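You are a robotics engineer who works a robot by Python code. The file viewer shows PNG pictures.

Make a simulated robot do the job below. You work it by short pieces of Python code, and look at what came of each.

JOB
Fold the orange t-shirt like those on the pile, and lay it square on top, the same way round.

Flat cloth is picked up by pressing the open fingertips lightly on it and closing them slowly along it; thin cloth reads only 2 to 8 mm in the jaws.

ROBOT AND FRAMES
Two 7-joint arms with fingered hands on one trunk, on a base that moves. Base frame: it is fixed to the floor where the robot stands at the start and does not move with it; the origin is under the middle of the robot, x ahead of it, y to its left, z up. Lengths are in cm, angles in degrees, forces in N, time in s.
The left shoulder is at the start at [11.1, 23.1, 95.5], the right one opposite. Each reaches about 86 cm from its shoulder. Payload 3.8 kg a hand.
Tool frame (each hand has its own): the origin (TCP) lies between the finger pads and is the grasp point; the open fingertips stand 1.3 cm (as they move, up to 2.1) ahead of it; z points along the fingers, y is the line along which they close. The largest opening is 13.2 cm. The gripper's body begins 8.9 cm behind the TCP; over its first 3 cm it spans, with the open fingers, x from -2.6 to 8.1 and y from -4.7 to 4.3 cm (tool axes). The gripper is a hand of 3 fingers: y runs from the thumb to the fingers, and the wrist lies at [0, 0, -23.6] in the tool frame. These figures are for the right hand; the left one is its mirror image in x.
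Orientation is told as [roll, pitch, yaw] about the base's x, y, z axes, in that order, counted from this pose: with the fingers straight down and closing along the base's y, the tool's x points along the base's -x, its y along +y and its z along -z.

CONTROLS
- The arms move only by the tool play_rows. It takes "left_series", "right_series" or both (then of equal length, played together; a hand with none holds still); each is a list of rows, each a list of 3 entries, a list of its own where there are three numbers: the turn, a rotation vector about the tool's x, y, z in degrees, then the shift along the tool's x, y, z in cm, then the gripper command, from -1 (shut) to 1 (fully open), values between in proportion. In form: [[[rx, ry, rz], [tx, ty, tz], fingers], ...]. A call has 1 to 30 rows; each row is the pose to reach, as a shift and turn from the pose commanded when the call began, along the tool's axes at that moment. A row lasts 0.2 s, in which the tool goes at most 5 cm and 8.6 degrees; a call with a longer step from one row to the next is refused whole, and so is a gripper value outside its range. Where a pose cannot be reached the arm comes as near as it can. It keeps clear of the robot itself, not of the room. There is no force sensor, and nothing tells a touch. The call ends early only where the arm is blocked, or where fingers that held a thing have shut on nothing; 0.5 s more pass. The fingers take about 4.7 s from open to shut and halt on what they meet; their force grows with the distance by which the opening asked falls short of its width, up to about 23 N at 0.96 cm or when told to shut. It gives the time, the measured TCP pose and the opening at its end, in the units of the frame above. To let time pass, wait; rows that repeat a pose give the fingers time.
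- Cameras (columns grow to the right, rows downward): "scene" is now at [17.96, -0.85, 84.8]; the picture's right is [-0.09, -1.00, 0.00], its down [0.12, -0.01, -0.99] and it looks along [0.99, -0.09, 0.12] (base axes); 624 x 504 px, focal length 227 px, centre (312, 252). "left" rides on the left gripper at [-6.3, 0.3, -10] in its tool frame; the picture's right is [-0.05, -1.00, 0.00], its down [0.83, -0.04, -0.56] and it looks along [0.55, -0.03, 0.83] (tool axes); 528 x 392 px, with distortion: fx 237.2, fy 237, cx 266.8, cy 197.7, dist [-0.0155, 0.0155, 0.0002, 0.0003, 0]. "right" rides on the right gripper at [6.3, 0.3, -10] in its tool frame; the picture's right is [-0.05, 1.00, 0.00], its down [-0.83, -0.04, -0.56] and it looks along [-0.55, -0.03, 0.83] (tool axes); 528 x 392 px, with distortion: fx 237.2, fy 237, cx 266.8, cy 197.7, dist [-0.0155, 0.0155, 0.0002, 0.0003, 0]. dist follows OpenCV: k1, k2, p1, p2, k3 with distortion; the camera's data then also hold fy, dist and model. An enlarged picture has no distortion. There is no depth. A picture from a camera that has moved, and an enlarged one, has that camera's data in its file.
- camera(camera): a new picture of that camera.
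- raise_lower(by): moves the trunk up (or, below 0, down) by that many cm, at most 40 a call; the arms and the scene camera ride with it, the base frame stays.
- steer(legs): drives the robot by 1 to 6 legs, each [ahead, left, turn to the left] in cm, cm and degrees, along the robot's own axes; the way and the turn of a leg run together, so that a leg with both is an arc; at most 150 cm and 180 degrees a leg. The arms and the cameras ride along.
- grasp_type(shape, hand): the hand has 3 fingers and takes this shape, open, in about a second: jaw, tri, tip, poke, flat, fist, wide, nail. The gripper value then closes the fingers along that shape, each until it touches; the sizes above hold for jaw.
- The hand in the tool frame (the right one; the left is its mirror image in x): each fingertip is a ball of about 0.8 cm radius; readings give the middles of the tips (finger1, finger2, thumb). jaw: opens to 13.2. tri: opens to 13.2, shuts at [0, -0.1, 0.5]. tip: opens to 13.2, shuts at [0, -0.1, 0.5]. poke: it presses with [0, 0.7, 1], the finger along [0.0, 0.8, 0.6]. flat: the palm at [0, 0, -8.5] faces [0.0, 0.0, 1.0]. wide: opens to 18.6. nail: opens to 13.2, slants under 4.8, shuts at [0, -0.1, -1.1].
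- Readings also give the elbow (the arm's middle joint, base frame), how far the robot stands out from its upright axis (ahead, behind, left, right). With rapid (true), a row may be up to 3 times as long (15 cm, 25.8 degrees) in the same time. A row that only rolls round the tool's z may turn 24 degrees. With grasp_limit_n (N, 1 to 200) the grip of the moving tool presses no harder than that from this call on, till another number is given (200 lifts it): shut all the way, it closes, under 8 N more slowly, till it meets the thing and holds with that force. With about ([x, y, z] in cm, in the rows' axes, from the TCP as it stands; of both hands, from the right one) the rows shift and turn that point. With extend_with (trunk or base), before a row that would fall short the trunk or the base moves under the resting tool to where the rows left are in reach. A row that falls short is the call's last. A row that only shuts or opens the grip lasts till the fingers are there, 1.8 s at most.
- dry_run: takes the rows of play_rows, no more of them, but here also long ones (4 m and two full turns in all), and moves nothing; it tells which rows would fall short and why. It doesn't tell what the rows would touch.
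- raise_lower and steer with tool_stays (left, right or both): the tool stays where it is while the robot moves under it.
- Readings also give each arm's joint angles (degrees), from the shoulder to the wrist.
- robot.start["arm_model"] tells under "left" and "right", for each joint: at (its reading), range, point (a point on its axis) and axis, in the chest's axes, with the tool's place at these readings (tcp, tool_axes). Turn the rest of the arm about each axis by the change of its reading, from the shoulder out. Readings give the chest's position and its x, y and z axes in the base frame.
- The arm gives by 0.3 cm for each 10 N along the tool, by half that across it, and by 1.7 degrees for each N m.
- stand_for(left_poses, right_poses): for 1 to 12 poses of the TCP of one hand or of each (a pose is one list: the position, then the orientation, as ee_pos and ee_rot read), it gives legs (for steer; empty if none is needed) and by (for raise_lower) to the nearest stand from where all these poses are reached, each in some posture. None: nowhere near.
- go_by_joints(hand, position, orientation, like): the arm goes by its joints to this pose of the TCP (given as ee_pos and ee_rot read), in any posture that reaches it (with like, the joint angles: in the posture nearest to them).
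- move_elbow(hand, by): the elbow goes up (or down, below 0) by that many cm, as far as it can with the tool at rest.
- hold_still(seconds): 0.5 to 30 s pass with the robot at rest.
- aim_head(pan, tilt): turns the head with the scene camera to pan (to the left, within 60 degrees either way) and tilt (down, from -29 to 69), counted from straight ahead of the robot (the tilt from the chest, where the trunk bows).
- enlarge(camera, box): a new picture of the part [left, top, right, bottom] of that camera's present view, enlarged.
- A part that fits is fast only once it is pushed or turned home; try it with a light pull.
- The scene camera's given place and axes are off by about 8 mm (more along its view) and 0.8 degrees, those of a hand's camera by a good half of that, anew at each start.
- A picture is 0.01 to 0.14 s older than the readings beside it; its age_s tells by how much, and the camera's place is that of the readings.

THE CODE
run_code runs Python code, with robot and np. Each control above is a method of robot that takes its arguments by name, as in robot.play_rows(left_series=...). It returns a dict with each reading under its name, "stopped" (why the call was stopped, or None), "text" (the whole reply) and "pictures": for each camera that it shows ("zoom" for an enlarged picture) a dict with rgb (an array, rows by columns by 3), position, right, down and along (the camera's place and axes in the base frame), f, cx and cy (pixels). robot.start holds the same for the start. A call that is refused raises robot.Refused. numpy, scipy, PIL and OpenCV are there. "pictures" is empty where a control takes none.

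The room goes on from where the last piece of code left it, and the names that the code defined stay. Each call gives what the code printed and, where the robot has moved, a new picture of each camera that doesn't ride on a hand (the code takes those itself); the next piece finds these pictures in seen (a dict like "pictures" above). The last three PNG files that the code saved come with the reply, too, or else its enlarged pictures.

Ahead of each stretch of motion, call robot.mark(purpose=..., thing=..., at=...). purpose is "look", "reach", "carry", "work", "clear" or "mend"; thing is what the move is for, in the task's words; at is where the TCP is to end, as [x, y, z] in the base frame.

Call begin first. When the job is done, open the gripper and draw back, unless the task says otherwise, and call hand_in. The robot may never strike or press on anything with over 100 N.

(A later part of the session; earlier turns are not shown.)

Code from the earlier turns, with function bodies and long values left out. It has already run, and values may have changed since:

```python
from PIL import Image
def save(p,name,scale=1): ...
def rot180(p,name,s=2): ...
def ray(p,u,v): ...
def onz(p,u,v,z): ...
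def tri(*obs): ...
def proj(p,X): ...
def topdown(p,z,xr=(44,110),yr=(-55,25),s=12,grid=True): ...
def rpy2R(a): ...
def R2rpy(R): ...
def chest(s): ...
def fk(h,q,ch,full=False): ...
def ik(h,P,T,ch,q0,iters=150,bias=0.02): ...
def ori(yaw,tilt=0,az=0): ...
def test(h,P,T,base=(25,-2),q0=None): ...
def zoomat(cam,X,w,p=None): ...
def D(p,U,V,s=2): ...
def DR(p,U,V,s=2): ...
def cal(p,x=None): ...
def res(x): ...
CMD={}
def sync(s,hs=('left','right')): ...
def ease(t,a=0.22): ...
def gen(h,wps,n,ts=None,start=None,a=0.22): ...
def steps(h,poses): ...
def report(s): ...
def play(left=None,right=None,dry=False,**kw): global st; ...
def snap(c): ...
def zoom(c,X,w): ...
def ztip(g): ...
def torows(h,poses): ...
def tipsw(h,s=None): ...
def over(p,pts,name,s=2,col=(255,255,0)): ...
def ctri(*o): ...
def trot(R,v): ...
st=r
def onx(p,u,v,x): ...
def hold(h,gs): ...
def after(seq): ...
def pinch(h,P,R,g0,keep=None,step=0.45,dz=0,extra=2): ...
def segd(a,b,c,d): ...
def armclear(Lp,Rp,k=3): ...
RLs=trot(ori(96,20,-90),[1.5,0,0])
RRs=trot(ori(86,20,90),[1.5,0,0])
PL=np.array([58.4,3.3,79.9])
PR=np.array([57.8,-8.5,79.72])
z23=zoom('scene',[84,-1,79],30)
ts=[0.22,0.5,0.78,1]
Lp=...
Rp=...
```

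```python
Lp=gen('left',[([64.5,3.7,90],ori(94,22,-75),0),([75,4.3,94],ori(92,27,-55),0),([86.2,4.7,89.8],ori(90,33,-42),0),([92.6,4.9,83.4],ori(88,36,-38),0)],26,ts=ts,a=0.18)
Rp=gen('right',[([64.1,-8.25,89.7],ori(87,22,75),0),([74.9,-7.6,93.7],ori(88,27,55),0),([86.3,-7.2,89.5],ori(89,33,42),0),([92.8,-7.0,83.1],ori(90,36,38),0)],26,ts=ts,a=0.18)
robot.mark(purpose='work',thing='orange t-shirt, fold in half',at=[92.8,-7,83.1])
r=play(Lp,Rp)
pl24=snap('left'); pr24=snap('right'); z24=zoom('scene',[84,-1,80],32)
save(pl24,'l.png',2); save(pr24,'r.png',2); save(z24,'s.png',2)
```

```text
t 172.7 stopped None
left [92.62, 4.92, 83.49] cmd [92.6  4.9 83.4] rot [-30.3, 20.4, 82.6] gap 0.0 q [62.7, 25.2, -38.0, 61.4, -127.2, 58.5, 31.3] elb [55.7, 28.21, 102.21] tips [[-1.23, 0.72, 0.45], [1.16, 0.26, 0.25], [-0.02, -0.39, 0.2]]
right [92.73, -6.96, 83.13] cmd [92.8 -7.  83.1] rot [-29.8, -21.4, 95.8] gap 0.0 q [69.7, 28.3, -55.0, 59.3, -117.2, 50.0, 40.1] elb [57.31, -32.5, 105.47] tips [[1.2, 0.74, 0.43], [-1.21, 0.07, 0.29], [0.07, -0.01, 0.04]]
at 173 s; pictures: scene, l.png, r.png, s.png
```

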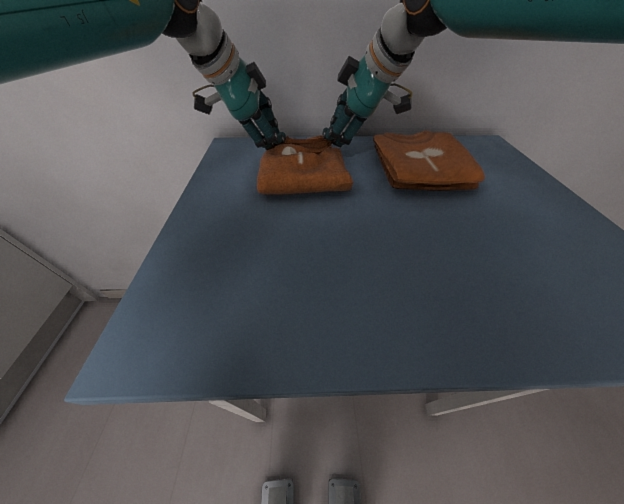

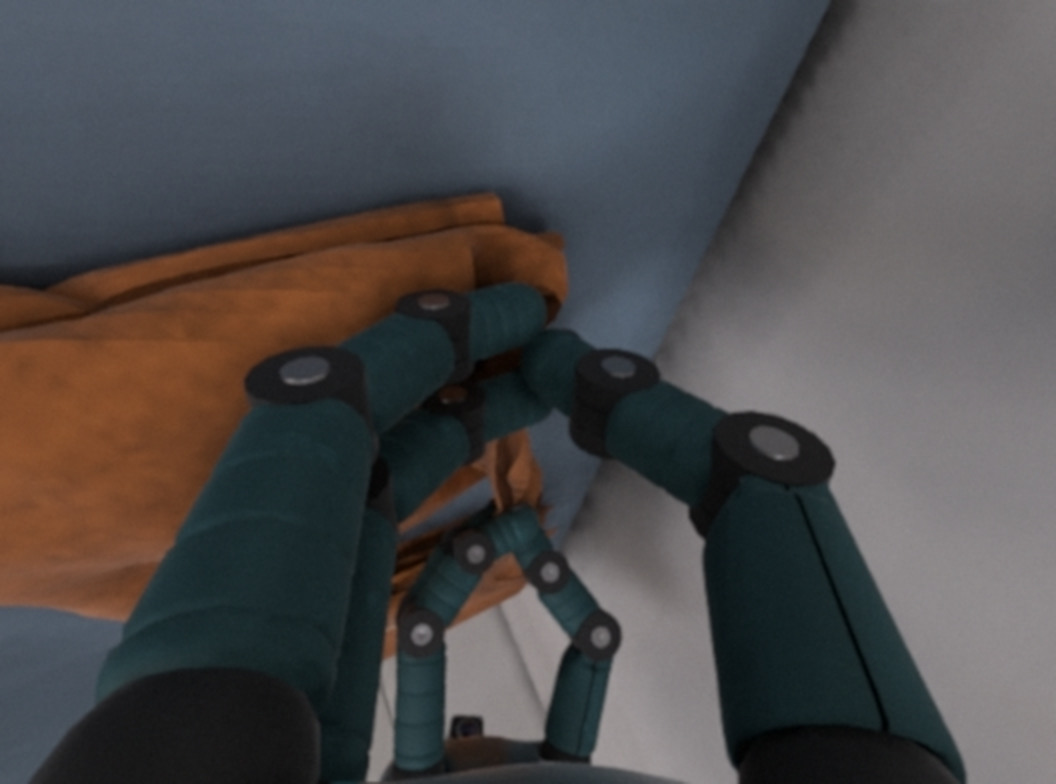

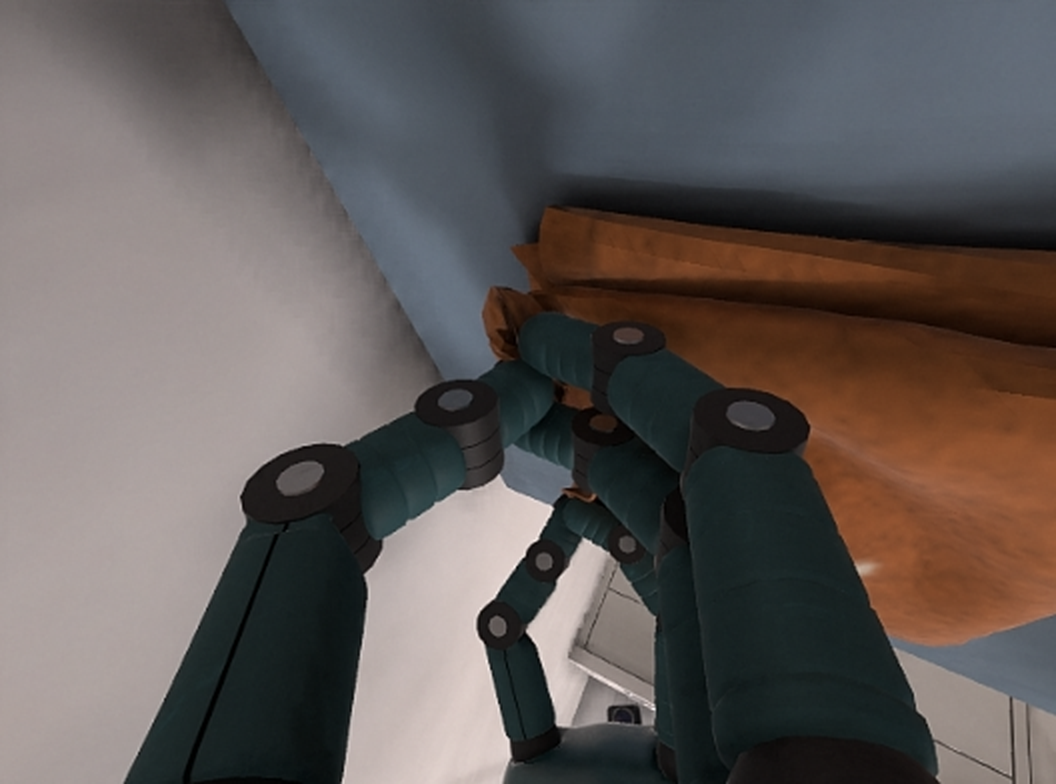

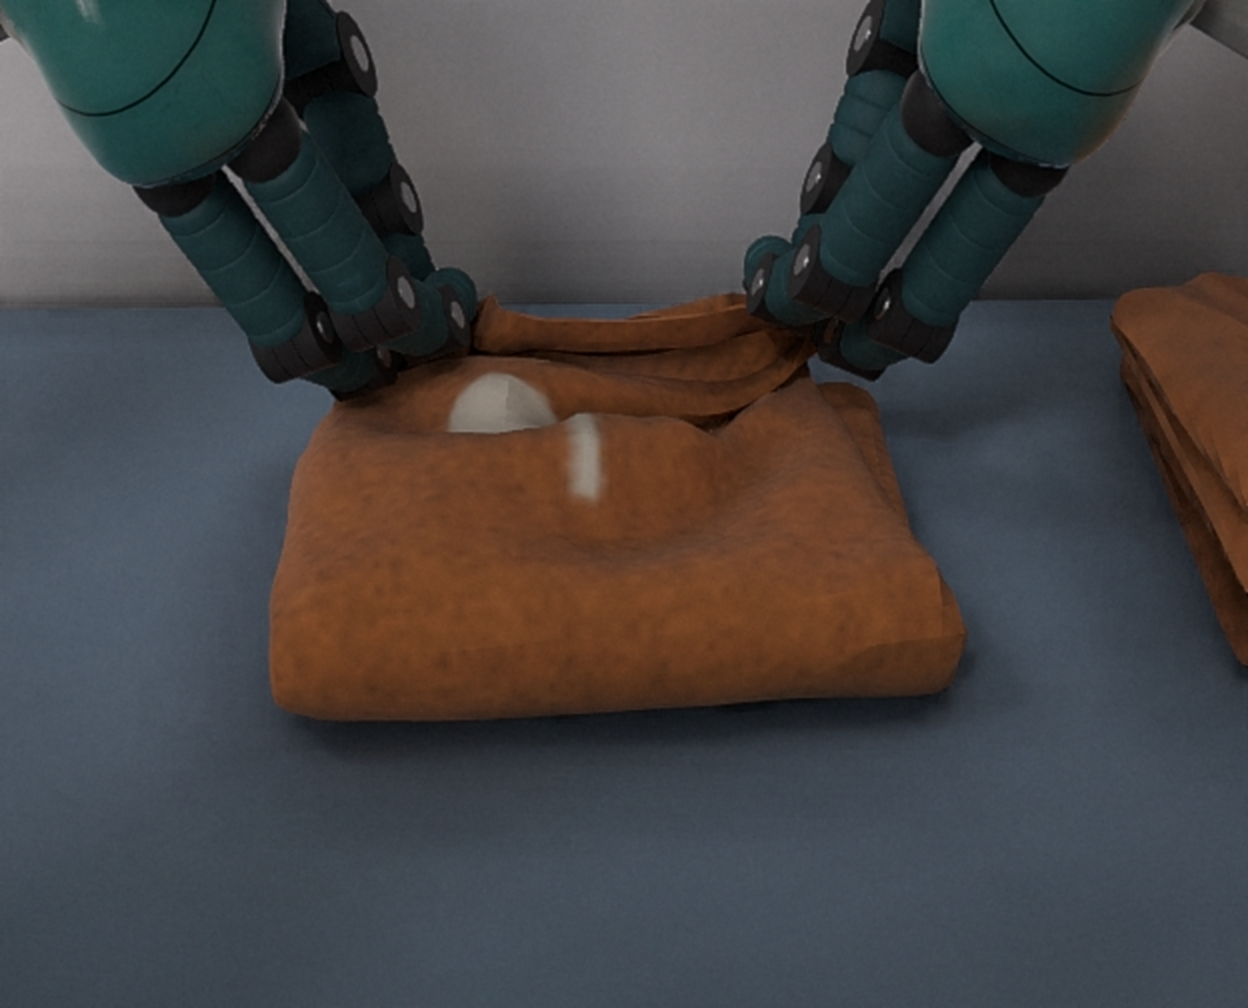

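```python
for n,p,(u,v),z in [('foldLbot',z24,(290,715),78.3),('foldRbot',z24,(945,692),78.3),('foldLmid',z24,(270,640),79.6),('foldRmid',z24,(965,635),79.4),('hemR',z24,(875,392),79.2),
                  ('hemL',pl24,(500,196),78.6),('hemR2',pr24,(545,208),78.6)]:
    print(n,onz(cal(p),u/2,v/2,z).round(1))
print('stem end',onz(cal(z24),587/2,498/2,81).round(1))
Image.fromarray(topdown(cal(z24),80.3,xr=(70,100),yr=(-15,12),s=28)).save('t1.png')
```

```text
foldLbot [78.6  6.7 78.3]
foldRbot [79.5 -9.4 78.3]
foldLmid [79.8  7.2 79.6]
foldRmid [80.3 -9.8 79.4]
hemR [93.5 -8.8 79.2]
hemL [94.   6.5 78.6]
hemR2 [93.9 -9.1 78.6]
stem end [84.  -0.5 81. ]
at 173 s; pictures: t1.png
```

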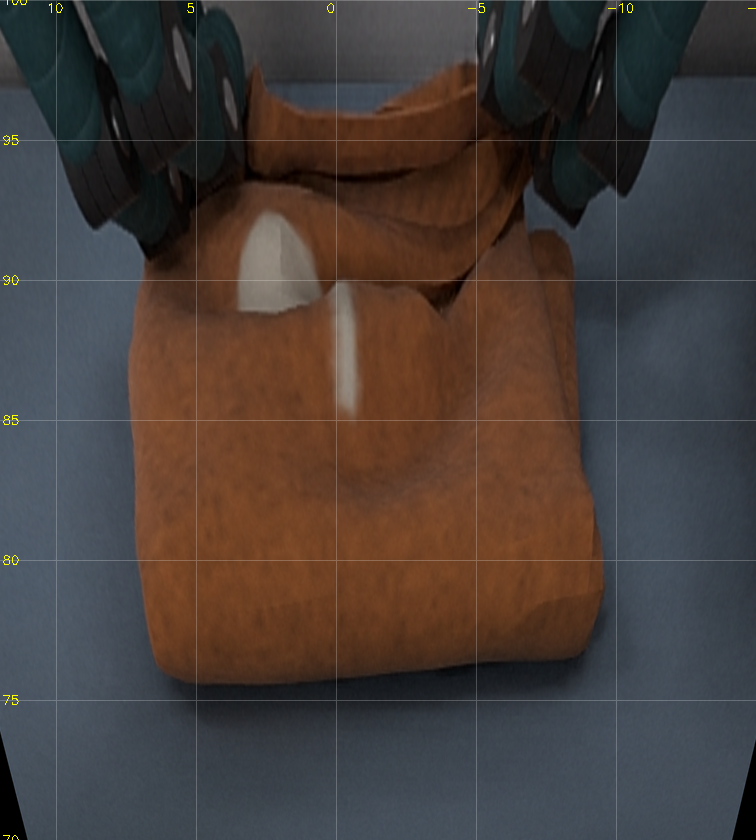

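```python
PL0,RL0=CMD['left']; PR0,RR0=CMD['right']
off=[(0.2,0.0,0),(0.7,0.1,0.9),(1.1,0.2,1.6),(1.6,0.3,2.3),(2.1,0.5,2.9)]
Lp=[(PL0+[dx,0,dz],RL0,g) for dx,dz,g in off]; Rp=[(PR0+[dx,-0.1*dx,dz],RR0,g) for dx,dz,g in off]
Lp+=gen('left',[([95.6,5.6,86],ori(86,36,-38),3.4),([90,9,91],ori(45,28,-25),4.2)],12,start=Lp[-1],ts=[0.28,1],a=0.15)
Rp+=gen('right',[([95.8,-7.9,85.7],ori(92,36,38),3.4),([90,-11,91],ori(135,28,25),4.2)],12,start=Rp[-1],ts=[0.28,1],a=0.15)
r=play(Lp,Rp,dry=True)
if 'every row' in r['text'] and max(steps('left',Lp)[1],steps('right',Rp)[1])<8.5:
    robot.mark(purpose='clear',thing='orange t-shirt',at=[90,-11,91])
    r=play(Lp,Rp)
    pl25=snap('left'); pr25=snap('right'); z25=zoom('scene',[85,-1,80],32)
    save(pl25,'l.png',2); save(pr25,'r.png',2); save(z25,'s.png',2)
```

```text
{'left': (np.float64(1.47), np.float64(7.27)), 'right': (np.float64(1.51), np.float64(7.59))}
every row is in reach
left fingertips at the last pose, as now bent (base frame): [[90.6, 10.3, 90.5], [89.1, 8.3, 90.5], [90.3, 8.8, 91.1]]
right fingertips at the last pose, as now bent (base frame): [[90.6, -12.2, 90.5], [89.2, -10.1, 90.5], [90.1, -10.9, 91.0]]
t 176.7 stopped None
left [89.94, 9.14, 91.02] cmd [90.  9. 91.] rot [-26.4, -9.1, 47.2] gap 4.11 q [69.9, 36.2, -45.2, 75.7, -124.0, 74.2, -0.2] elb [56.99, 32.5, 107.71] tips [[-1.18, 2.8, 0.56], [1.23, 2.77, 0.52], [-0.01, -3.02, 0.42]]
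right [89.93, -10.97, 91.02] cmd [ 90. -11.  91.] rot [-26.5, 9.0, 132.9] gap 4.11 q [79.1, 39.3, -62.3, 74.7, -114.3, 65.2, 7.0] elb [58.4, -36.51, 112.3] tips [[1.15, 2.8, 0.54], [-1.17, 2.88, 0.48], [0.0, -3.04, 0.39]]
at 177 s; pictures: scene, l.png, r.png, s.png
```

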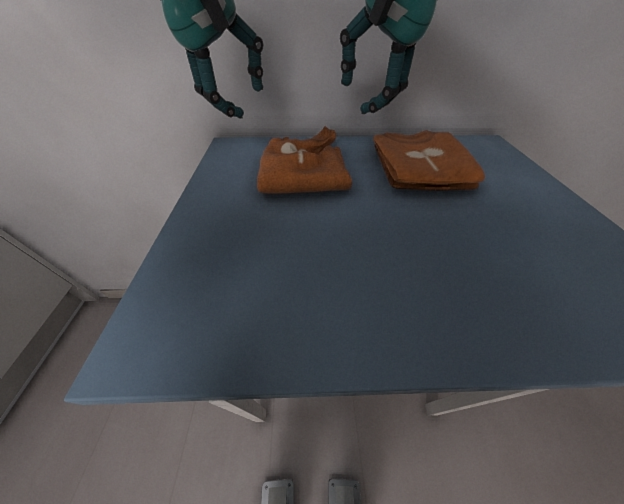

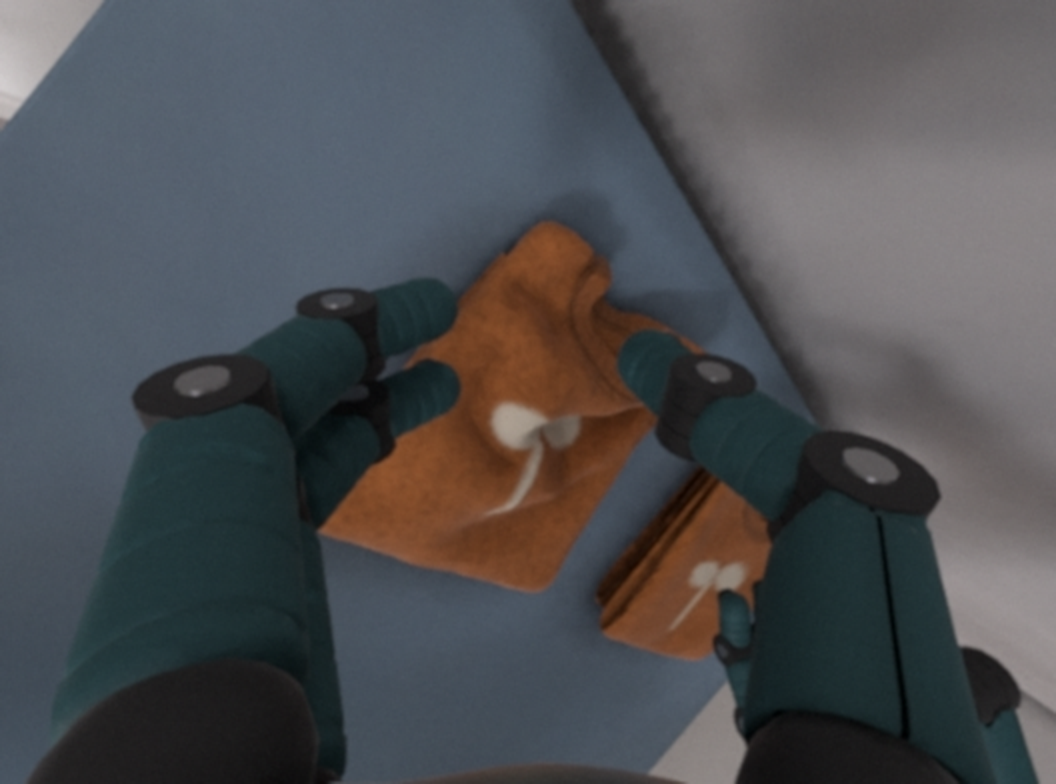

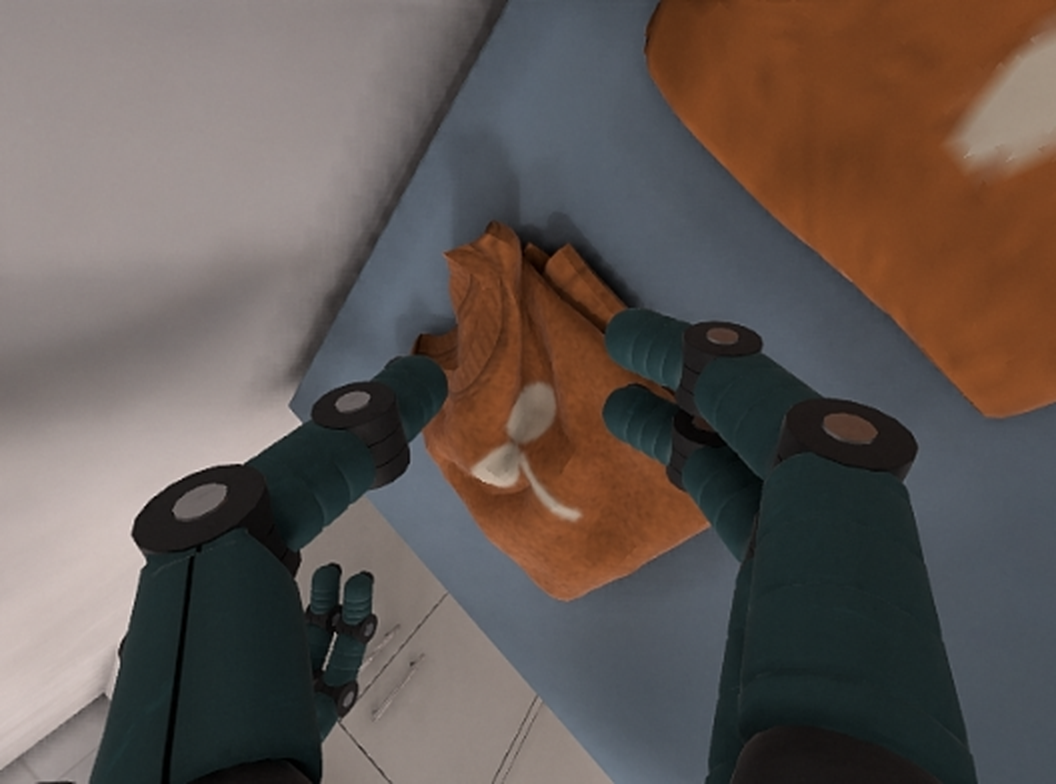

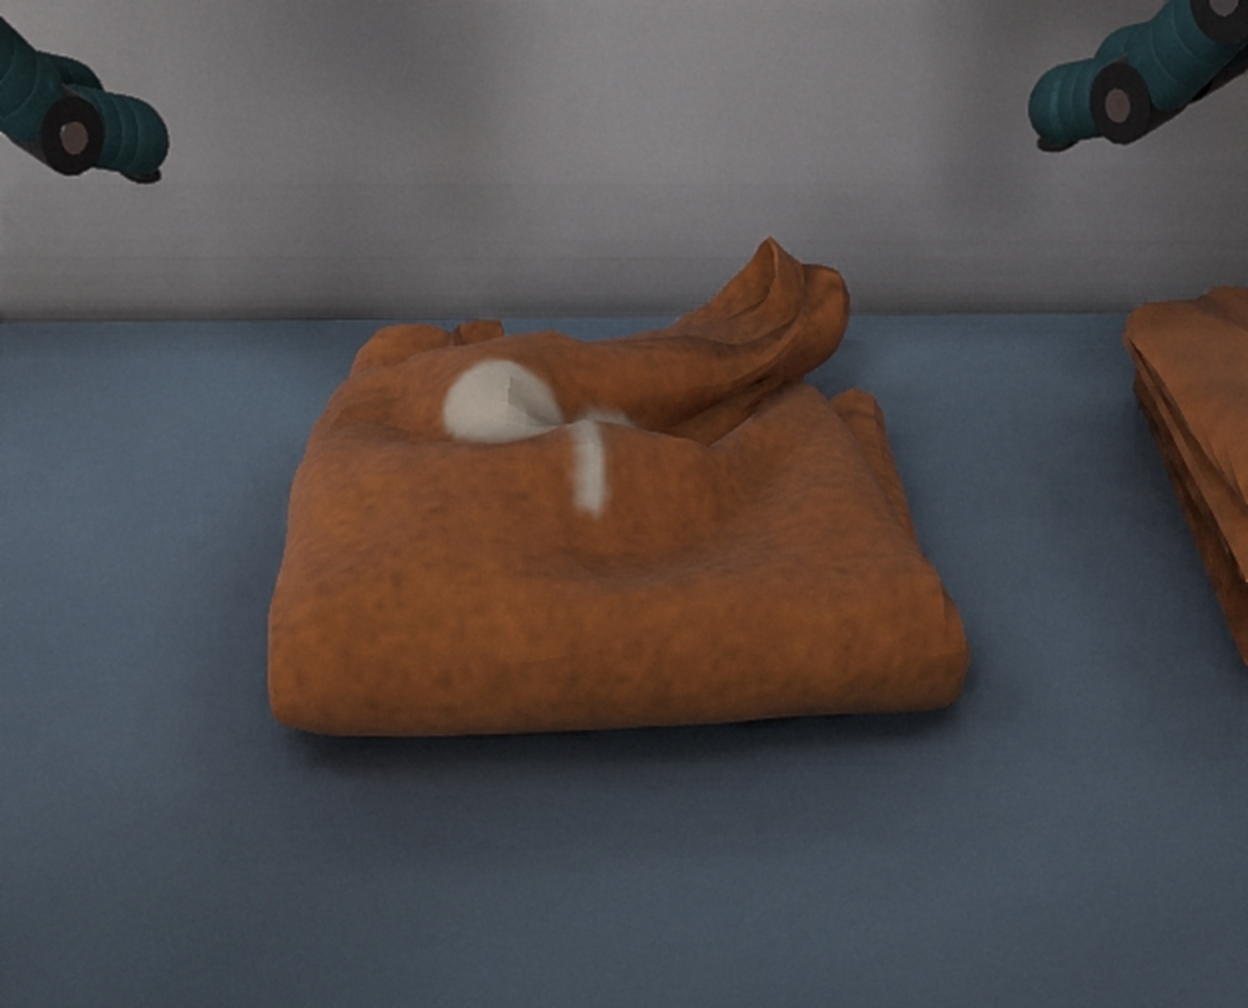

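```python
zr25=zoom('right',[91,-3,81],20); zl25=zoom('left',[91,1,81],20)
save(zr25,'r.png',2); save(zl25,'l.png',2)
Image.fromarray(np.hstack([topdown(cal(pl25),80.3,xr=(74,102),yr=(-13,11),s=26),topdown(cal(pr25),80.3,xr=(74,102),yr=(-13,11),s=26)])).save('t1.png')
O={'collarRtip':[D(pr25,446,254),D(z25,769,238)],'shR':[D(pr25,493,223),D(z25,835,268)],'hemR':[D(pr25,568,244),D(z25,868,392)],
'stem':[D(pr25,578,516),D(z25,592,514),D(pl25,490,513)],'join':[D(pr25,518,443),D(z25,575,424),D(pl25,540,430)],'shL':[D(pl25,548,222),D(z25,385,328)],'collarL':[D(pl25,608,265),D(z25,498,322),D(pr25,418,337)],'leafL':[D(pl25,497,410),D(z25,445,405),D(pr25,472,474)]}
for k,o in O.items(): print(k,ctri(*o))
```

```text
collarRtip (array([97.52, -5.79, 82.08]), [0.39, 0.39])
shR (array([97.07, -8.01, 81.29]), [0.65, 0.65])
hemR (array([94.41, -9.09, 78.86]), [0.73, 0.73])
stem (array([83.17, -0.97, 81.28]), [0.42, 0.45, 0.16])
join (array([88.34, -0.42, 80.81]), [0.59, 0.57, 0.1])
shL (array([96.4 ,  6.26, 80.07]), [0.32, 0.32])
collarL (array([97.31,  2.07, 79.32]), [0.19, 0.91, 1.02])
leafL (array([88.2 ,  3.07, 81.52]), [0.23, 0.4, 0.42])
at 177 s; pictures: r.png, l.png, t1.png
```

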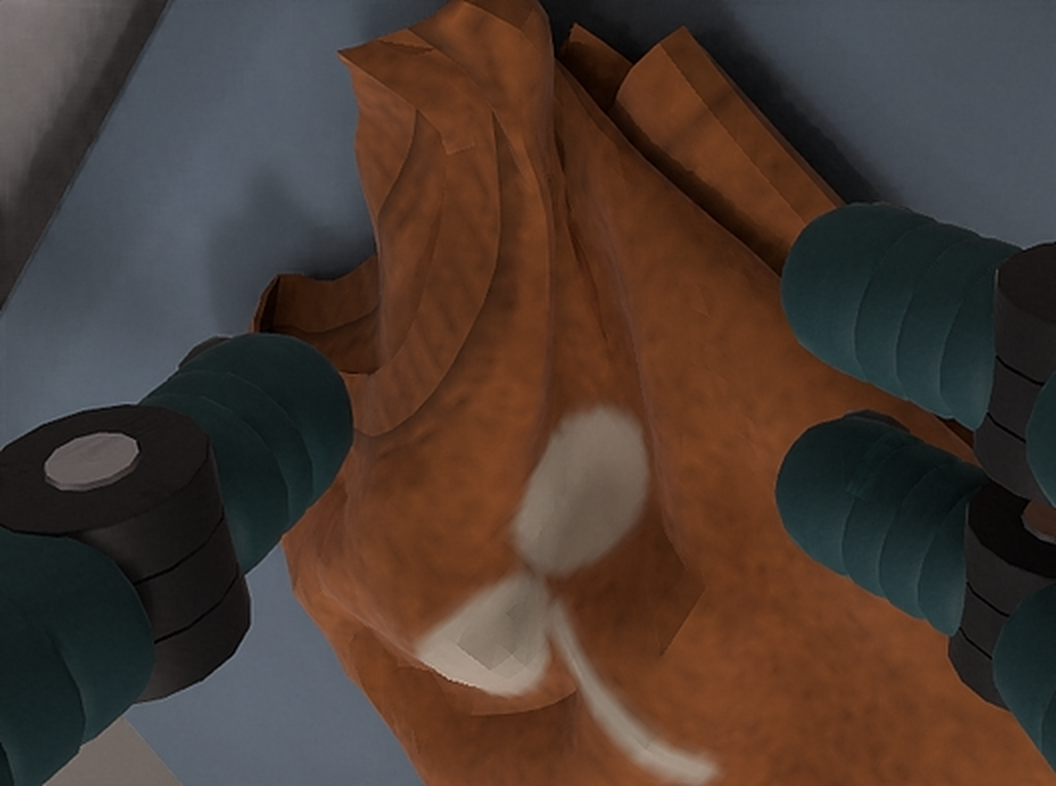

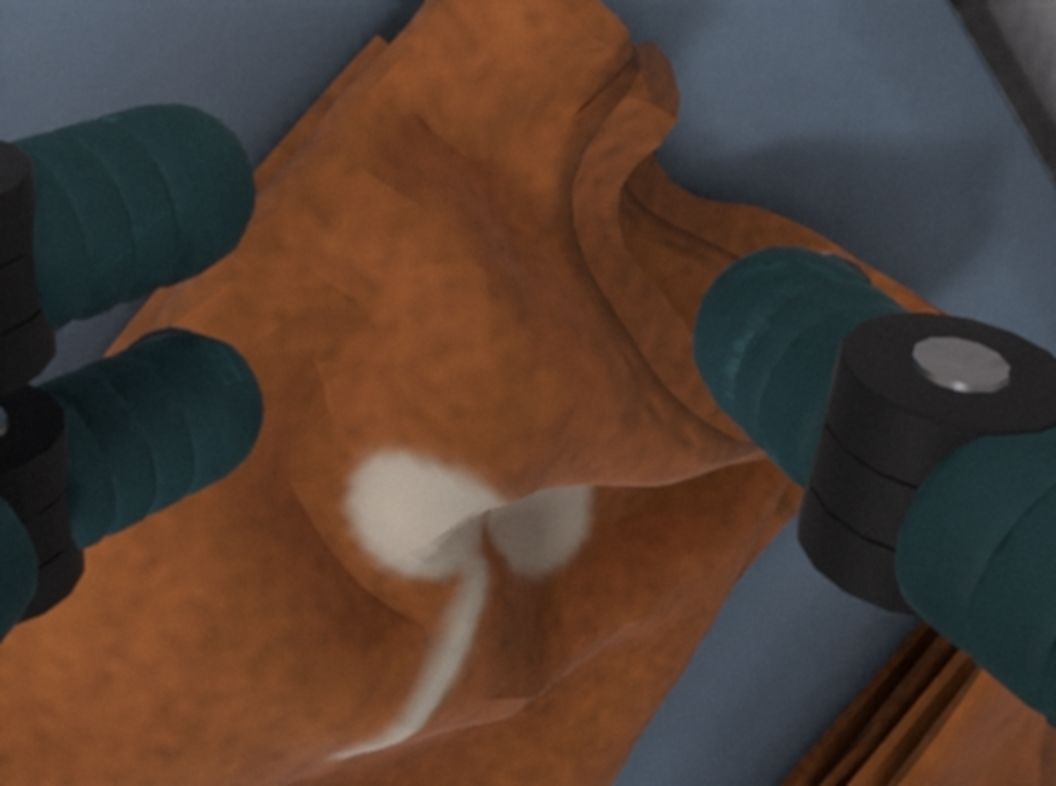

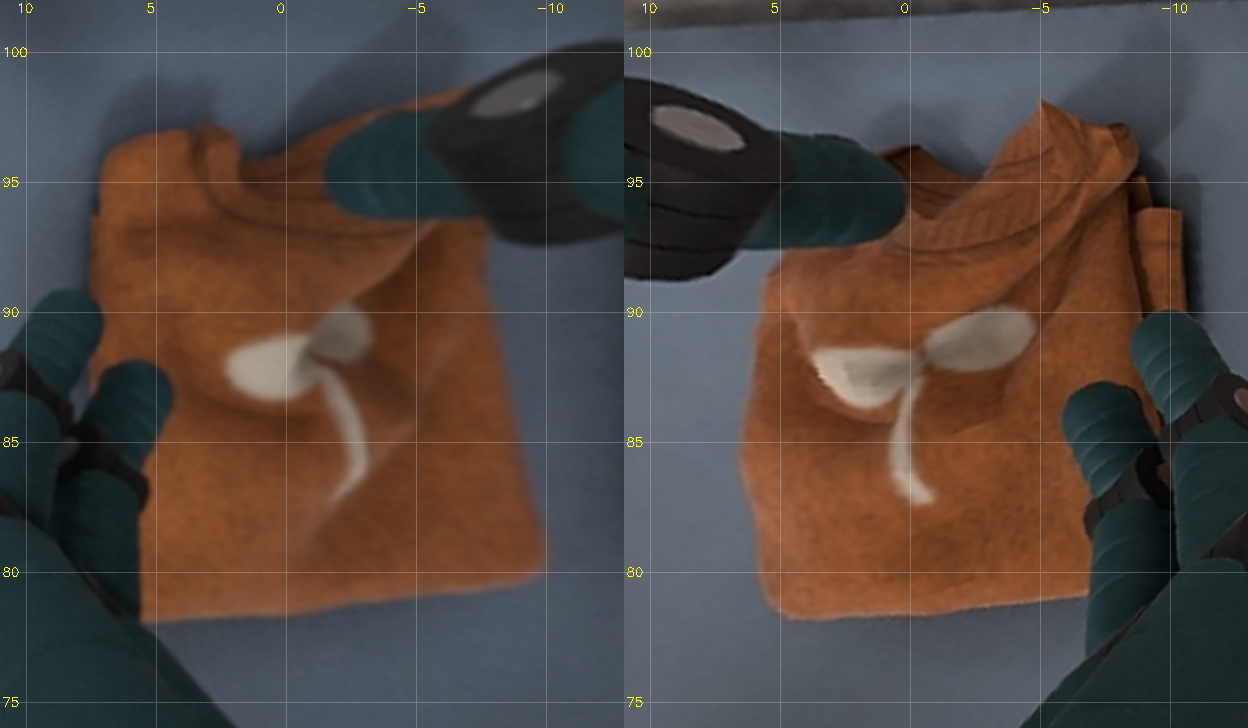

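```python
robot.mark(purpose='reach',thing='orange t-shirt, folded',at=[90,-11,91])
r=robot.steer(legs=[[8,-10,0]],tool_stays='both'); st=r; sync(st); report(st); print(st['chest position'],st['robot x, y, heading'])
ps26=snap('scene'); z26=zoom('scene',[87,-13,80],50); save(z26,'s.png',2)
```

```text
t 180.2 stopped None
left [89.82, 9.16, 91.05] cmd [89.82  9.16 91.05] rot [-26.4, -9.2, 47.2] gap 4.11 q [55.8, 55.2, -39.3, 100.2, -119.1, 75.0, 2.4] elb [57.71, 33.39, 107.3] tips [[-1.18, 2.8, 0.56], [1.23, 2.77, 0.52], [-0.01, -3.02, 0.42]]
right [89.91, -10.87, 91.02] cmd [ 89.91 -10.87  91.02] rot [-26.7, 9.1, 132.9] gap 4.11 q [80.3, 32.7, -65.5, 89.1, -123.7, 72.6, 28.2] elb [67.2, -42.8, 111.4] tips [[1.16, 2.96, 0.47], [-1.17, 2.88, 0.48], [0.0, -3.04, 0.39]]
[32.17, -12.08, 117.7] [33.3, -12.36, 0.3]
at 180 s; pictures: scene, s.png
```

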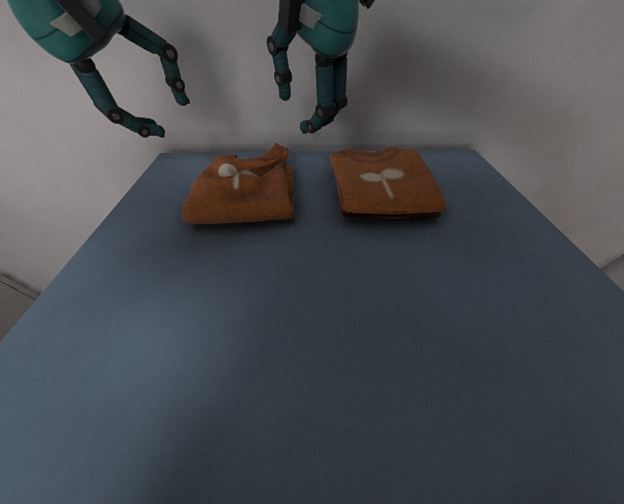

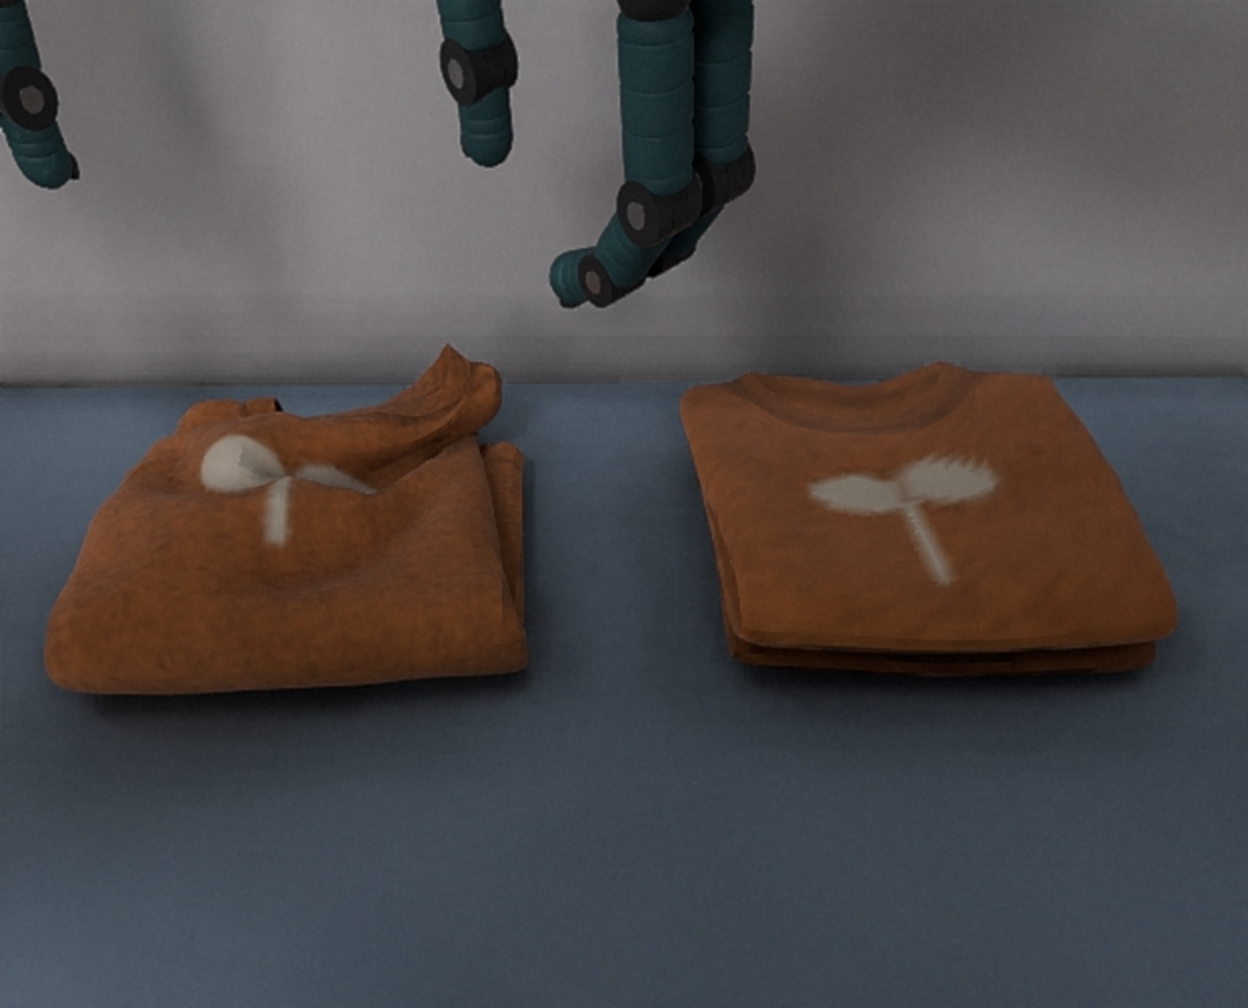

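```python
RLc=trot(ori(0,10,0),[10,0,0]); RRc=trot(ori(180,11,0),[10,0,0])
Lp=gen('left',[([91.8,5.6,85.5],RLc,4.2)],10); Rp=gen('right',[([91.8,-8.9,85.5],RRc,4.7)],10)
r=play(Lp,Rp,dry=True); armclear(Lp,Rp,9)
if 'every row' in r['text'] and max(steps('left',Lp)[1],steps('right',Rp)[1])<8.5:
    robot.mark(purpose='reach',thing='orange t-shirt, folded',at=[91.8,-8.9,85.5])
    r=play(Lp,Rp)
    pl27=snap('left'); pr27=snap('right')
    for h,p,n in(('left',pl27,'l.png'),('right',pr27,'r.png')):
        T=tipsw(h); T[:2,2]=78.5; T[2,2]=80.3; over(p,T,n); print(T.round(1))
    Image.fromarray(np.hstack([topdown(cal(pl27),80,xr=(76,102),yr=(-8,12),s=28),topdown(cal(pr27),80,xr=(76,102),yr=(-20,4),s=28)])).save('t1.png')
```

```text
{'left': (np.float64(0.88), np.float64(6.05)), 'right': (np.float64(0.79), np.float64(6.03))}
every row is in reach
left fingertips at the last pose, as now bent (base frame): [[93.1, 8.3, 84.7], [90.8, 8.3, 84.3], [91.8, 2.6, 85.6]]
right fingertips at the last pose, as now bent (base frame): [[93.2, -11.7, 84.8], [90.8, -11.7, 84.3], [91.8, -5.9, 85.6]]
0 23.1 0.0 0.0 [ 58.  34. 109.] [ 80.  14. 112.] [ 68. -43. 113.] [ 80. -16. 112.]
9 17.3 0.0 0.0 [ 64.  27. 111.] [ 88.  10. 108.] [ 68. -36. 114.] [ 87. -13. 108.]
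9 17.3 0.0 0.0 [ 64.  27. 111.] [ 88.  10. 108.] [ 69. -35. 114.] [ 87. -13. 108.]
t 182.6 stopped None
left [91.78, 5.6, 85.45] cmd [91.8  5.6 85.5] rot [-10.3, -10.1, 0.0] gap 4.11 q [67.5, 44.2, -51.6, 76.0, -108.4, 77.8, -51.1] elb [63.11, 26.79, 108.31] tips [[-1.18, 2.8, 0.56], [1.23, 2.77, 0.52], [-0.01, -3.02, 0.42]]
right [91.8, -8.89, 85.58] cmd [91.8 -8.9 85.5] rot [-10.2, 11.1, 180.0] gap 4.56 q [85.3, 21.2, -70.8, 60.0, -104.7, 69.8, -35.0] elb [68.08, -35.7, 111.81] tips [[1.21, 3.07, 0.54], [-1.19, 3.07, 0.47], [-0.04, -3.2, 0.35]]
[[93.1  8.3 78.5]
 [90.7  8.2 78.5]
 [91.8  2.6 80.3]]
[[ 93.2 -11.8  78.5]
 [ 90.8 -11.8  78.5]
 [ 91.7  -5.7  80.3]]
at 183 s; pictures: scene, l.png, r.png, t1.png
```

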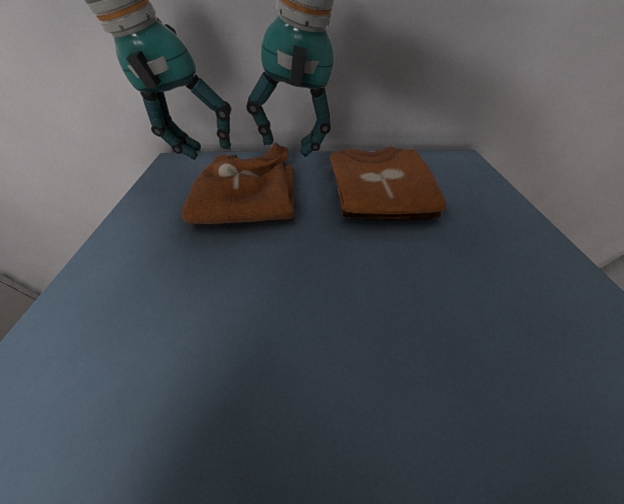

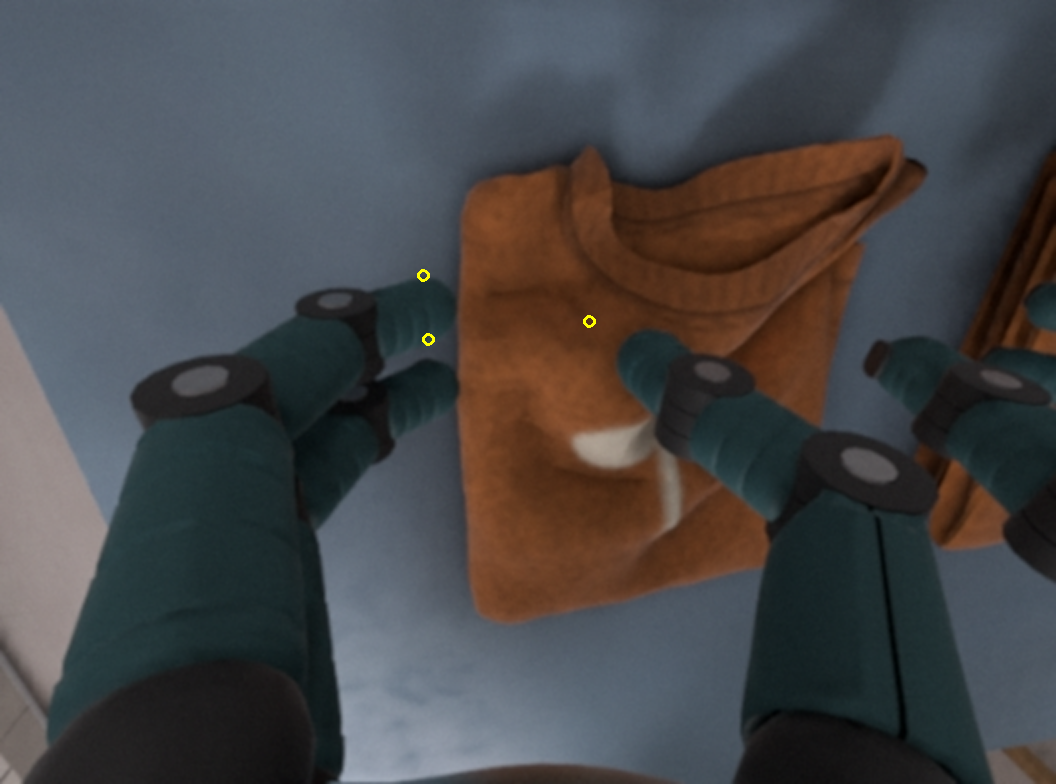

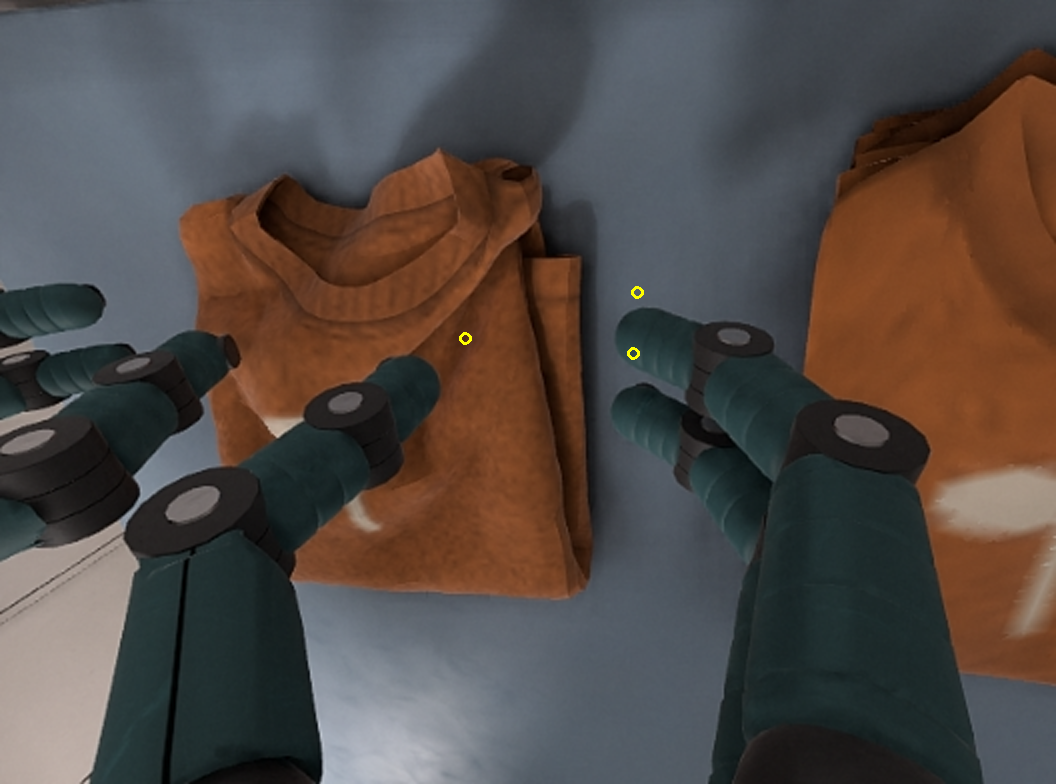

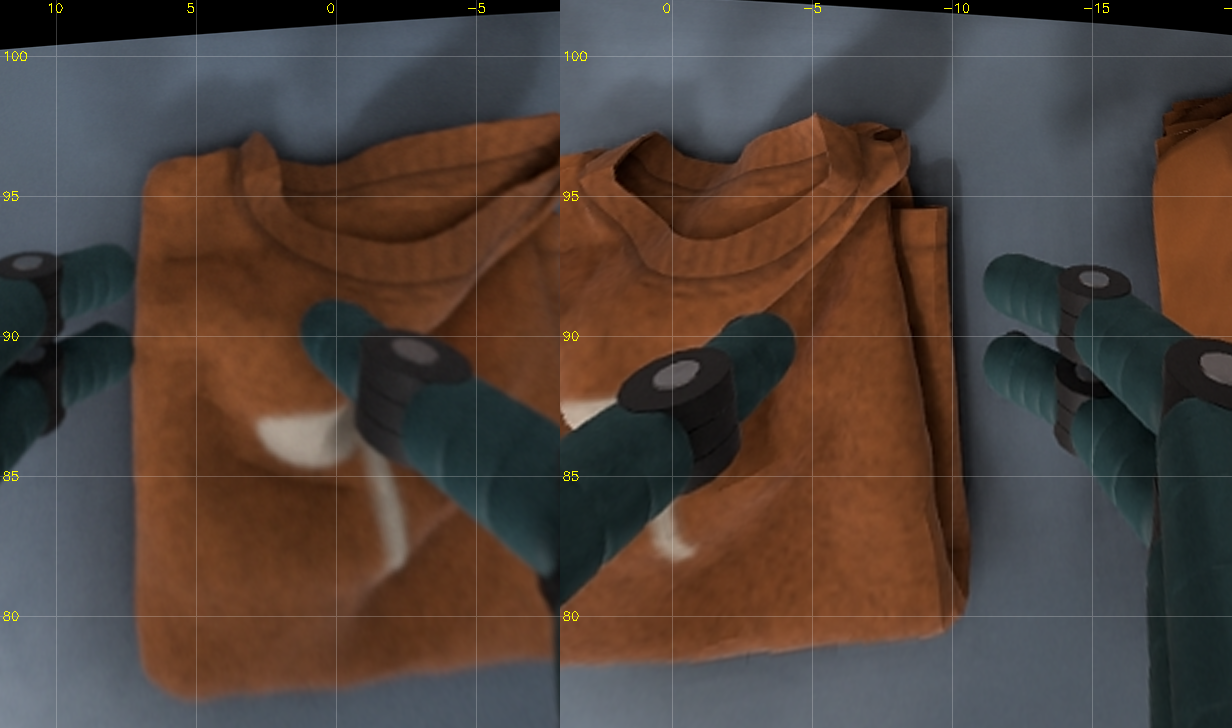

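```python
PL=np.array([91.9,6.0,80.5]); PR=np.array([92.0,-8.6,80.2])
robot.mark(purpose='reach',thing='orange t-shirt, folded',at=PR.tolist())
r=play(gen('left',[(PL+[0,0.1,2],RLc,4.2),(PL,RLc,4.2)],7,ts=[0.55,1]),gen('right',[(PR+[0,0,2],RRc,4.7),(PR,RRc,4.7)],7,ts=[0.55,1]))
print(tipsw('left').round(2),tipsw('right').round(2))
save(snap('left'),'l.png',2); save(snap('right'),'r.png',2); save(zoom('scene',[90,-2,80],30),'s.png',2)
```

```text
t 184.4 stopped None
left [91.92, 6.1, 80.7] cmd [91.9  6.  80.5] rot [-10.2, -10.1, 0.1] gap 4.11 q [64.7, 41.8, -53.3, 71.3, -110.2, 72.8, -53.9] elb [62.6, 26.08, 106.3] tips [[-1.18, 2.8, 0.56], [1.23, 2.77, 0.52], [-0.01, -3.02, 0.42]]
right [91.99, -8.62, 80.33] cmd [92.  -8.6 80.2] rot [-10.1, 11.1, -180.0] gap 4.56 q [81.9, 16.8, -72.7, 52.6, -106.2, 64.7, -38.2] elb [67.3, -33.91, 109.2] tips [[1.21, 3.07, 0.54], [-1.17, 2.94, 0.5], [-0.04, -3.2, 0.35]]
[[93.26  8.76 79.88]
 [90.88  8.73 79.5 ]
 [91.91  3.05 80.82]] [[ 93.38 -11.55  79.51]
 [ 91.04 -11.43  79.12]
 [ 91.91  -5.41  80.53]]
at 184 s; pictures: scene, l.png, r.png, s.png
```

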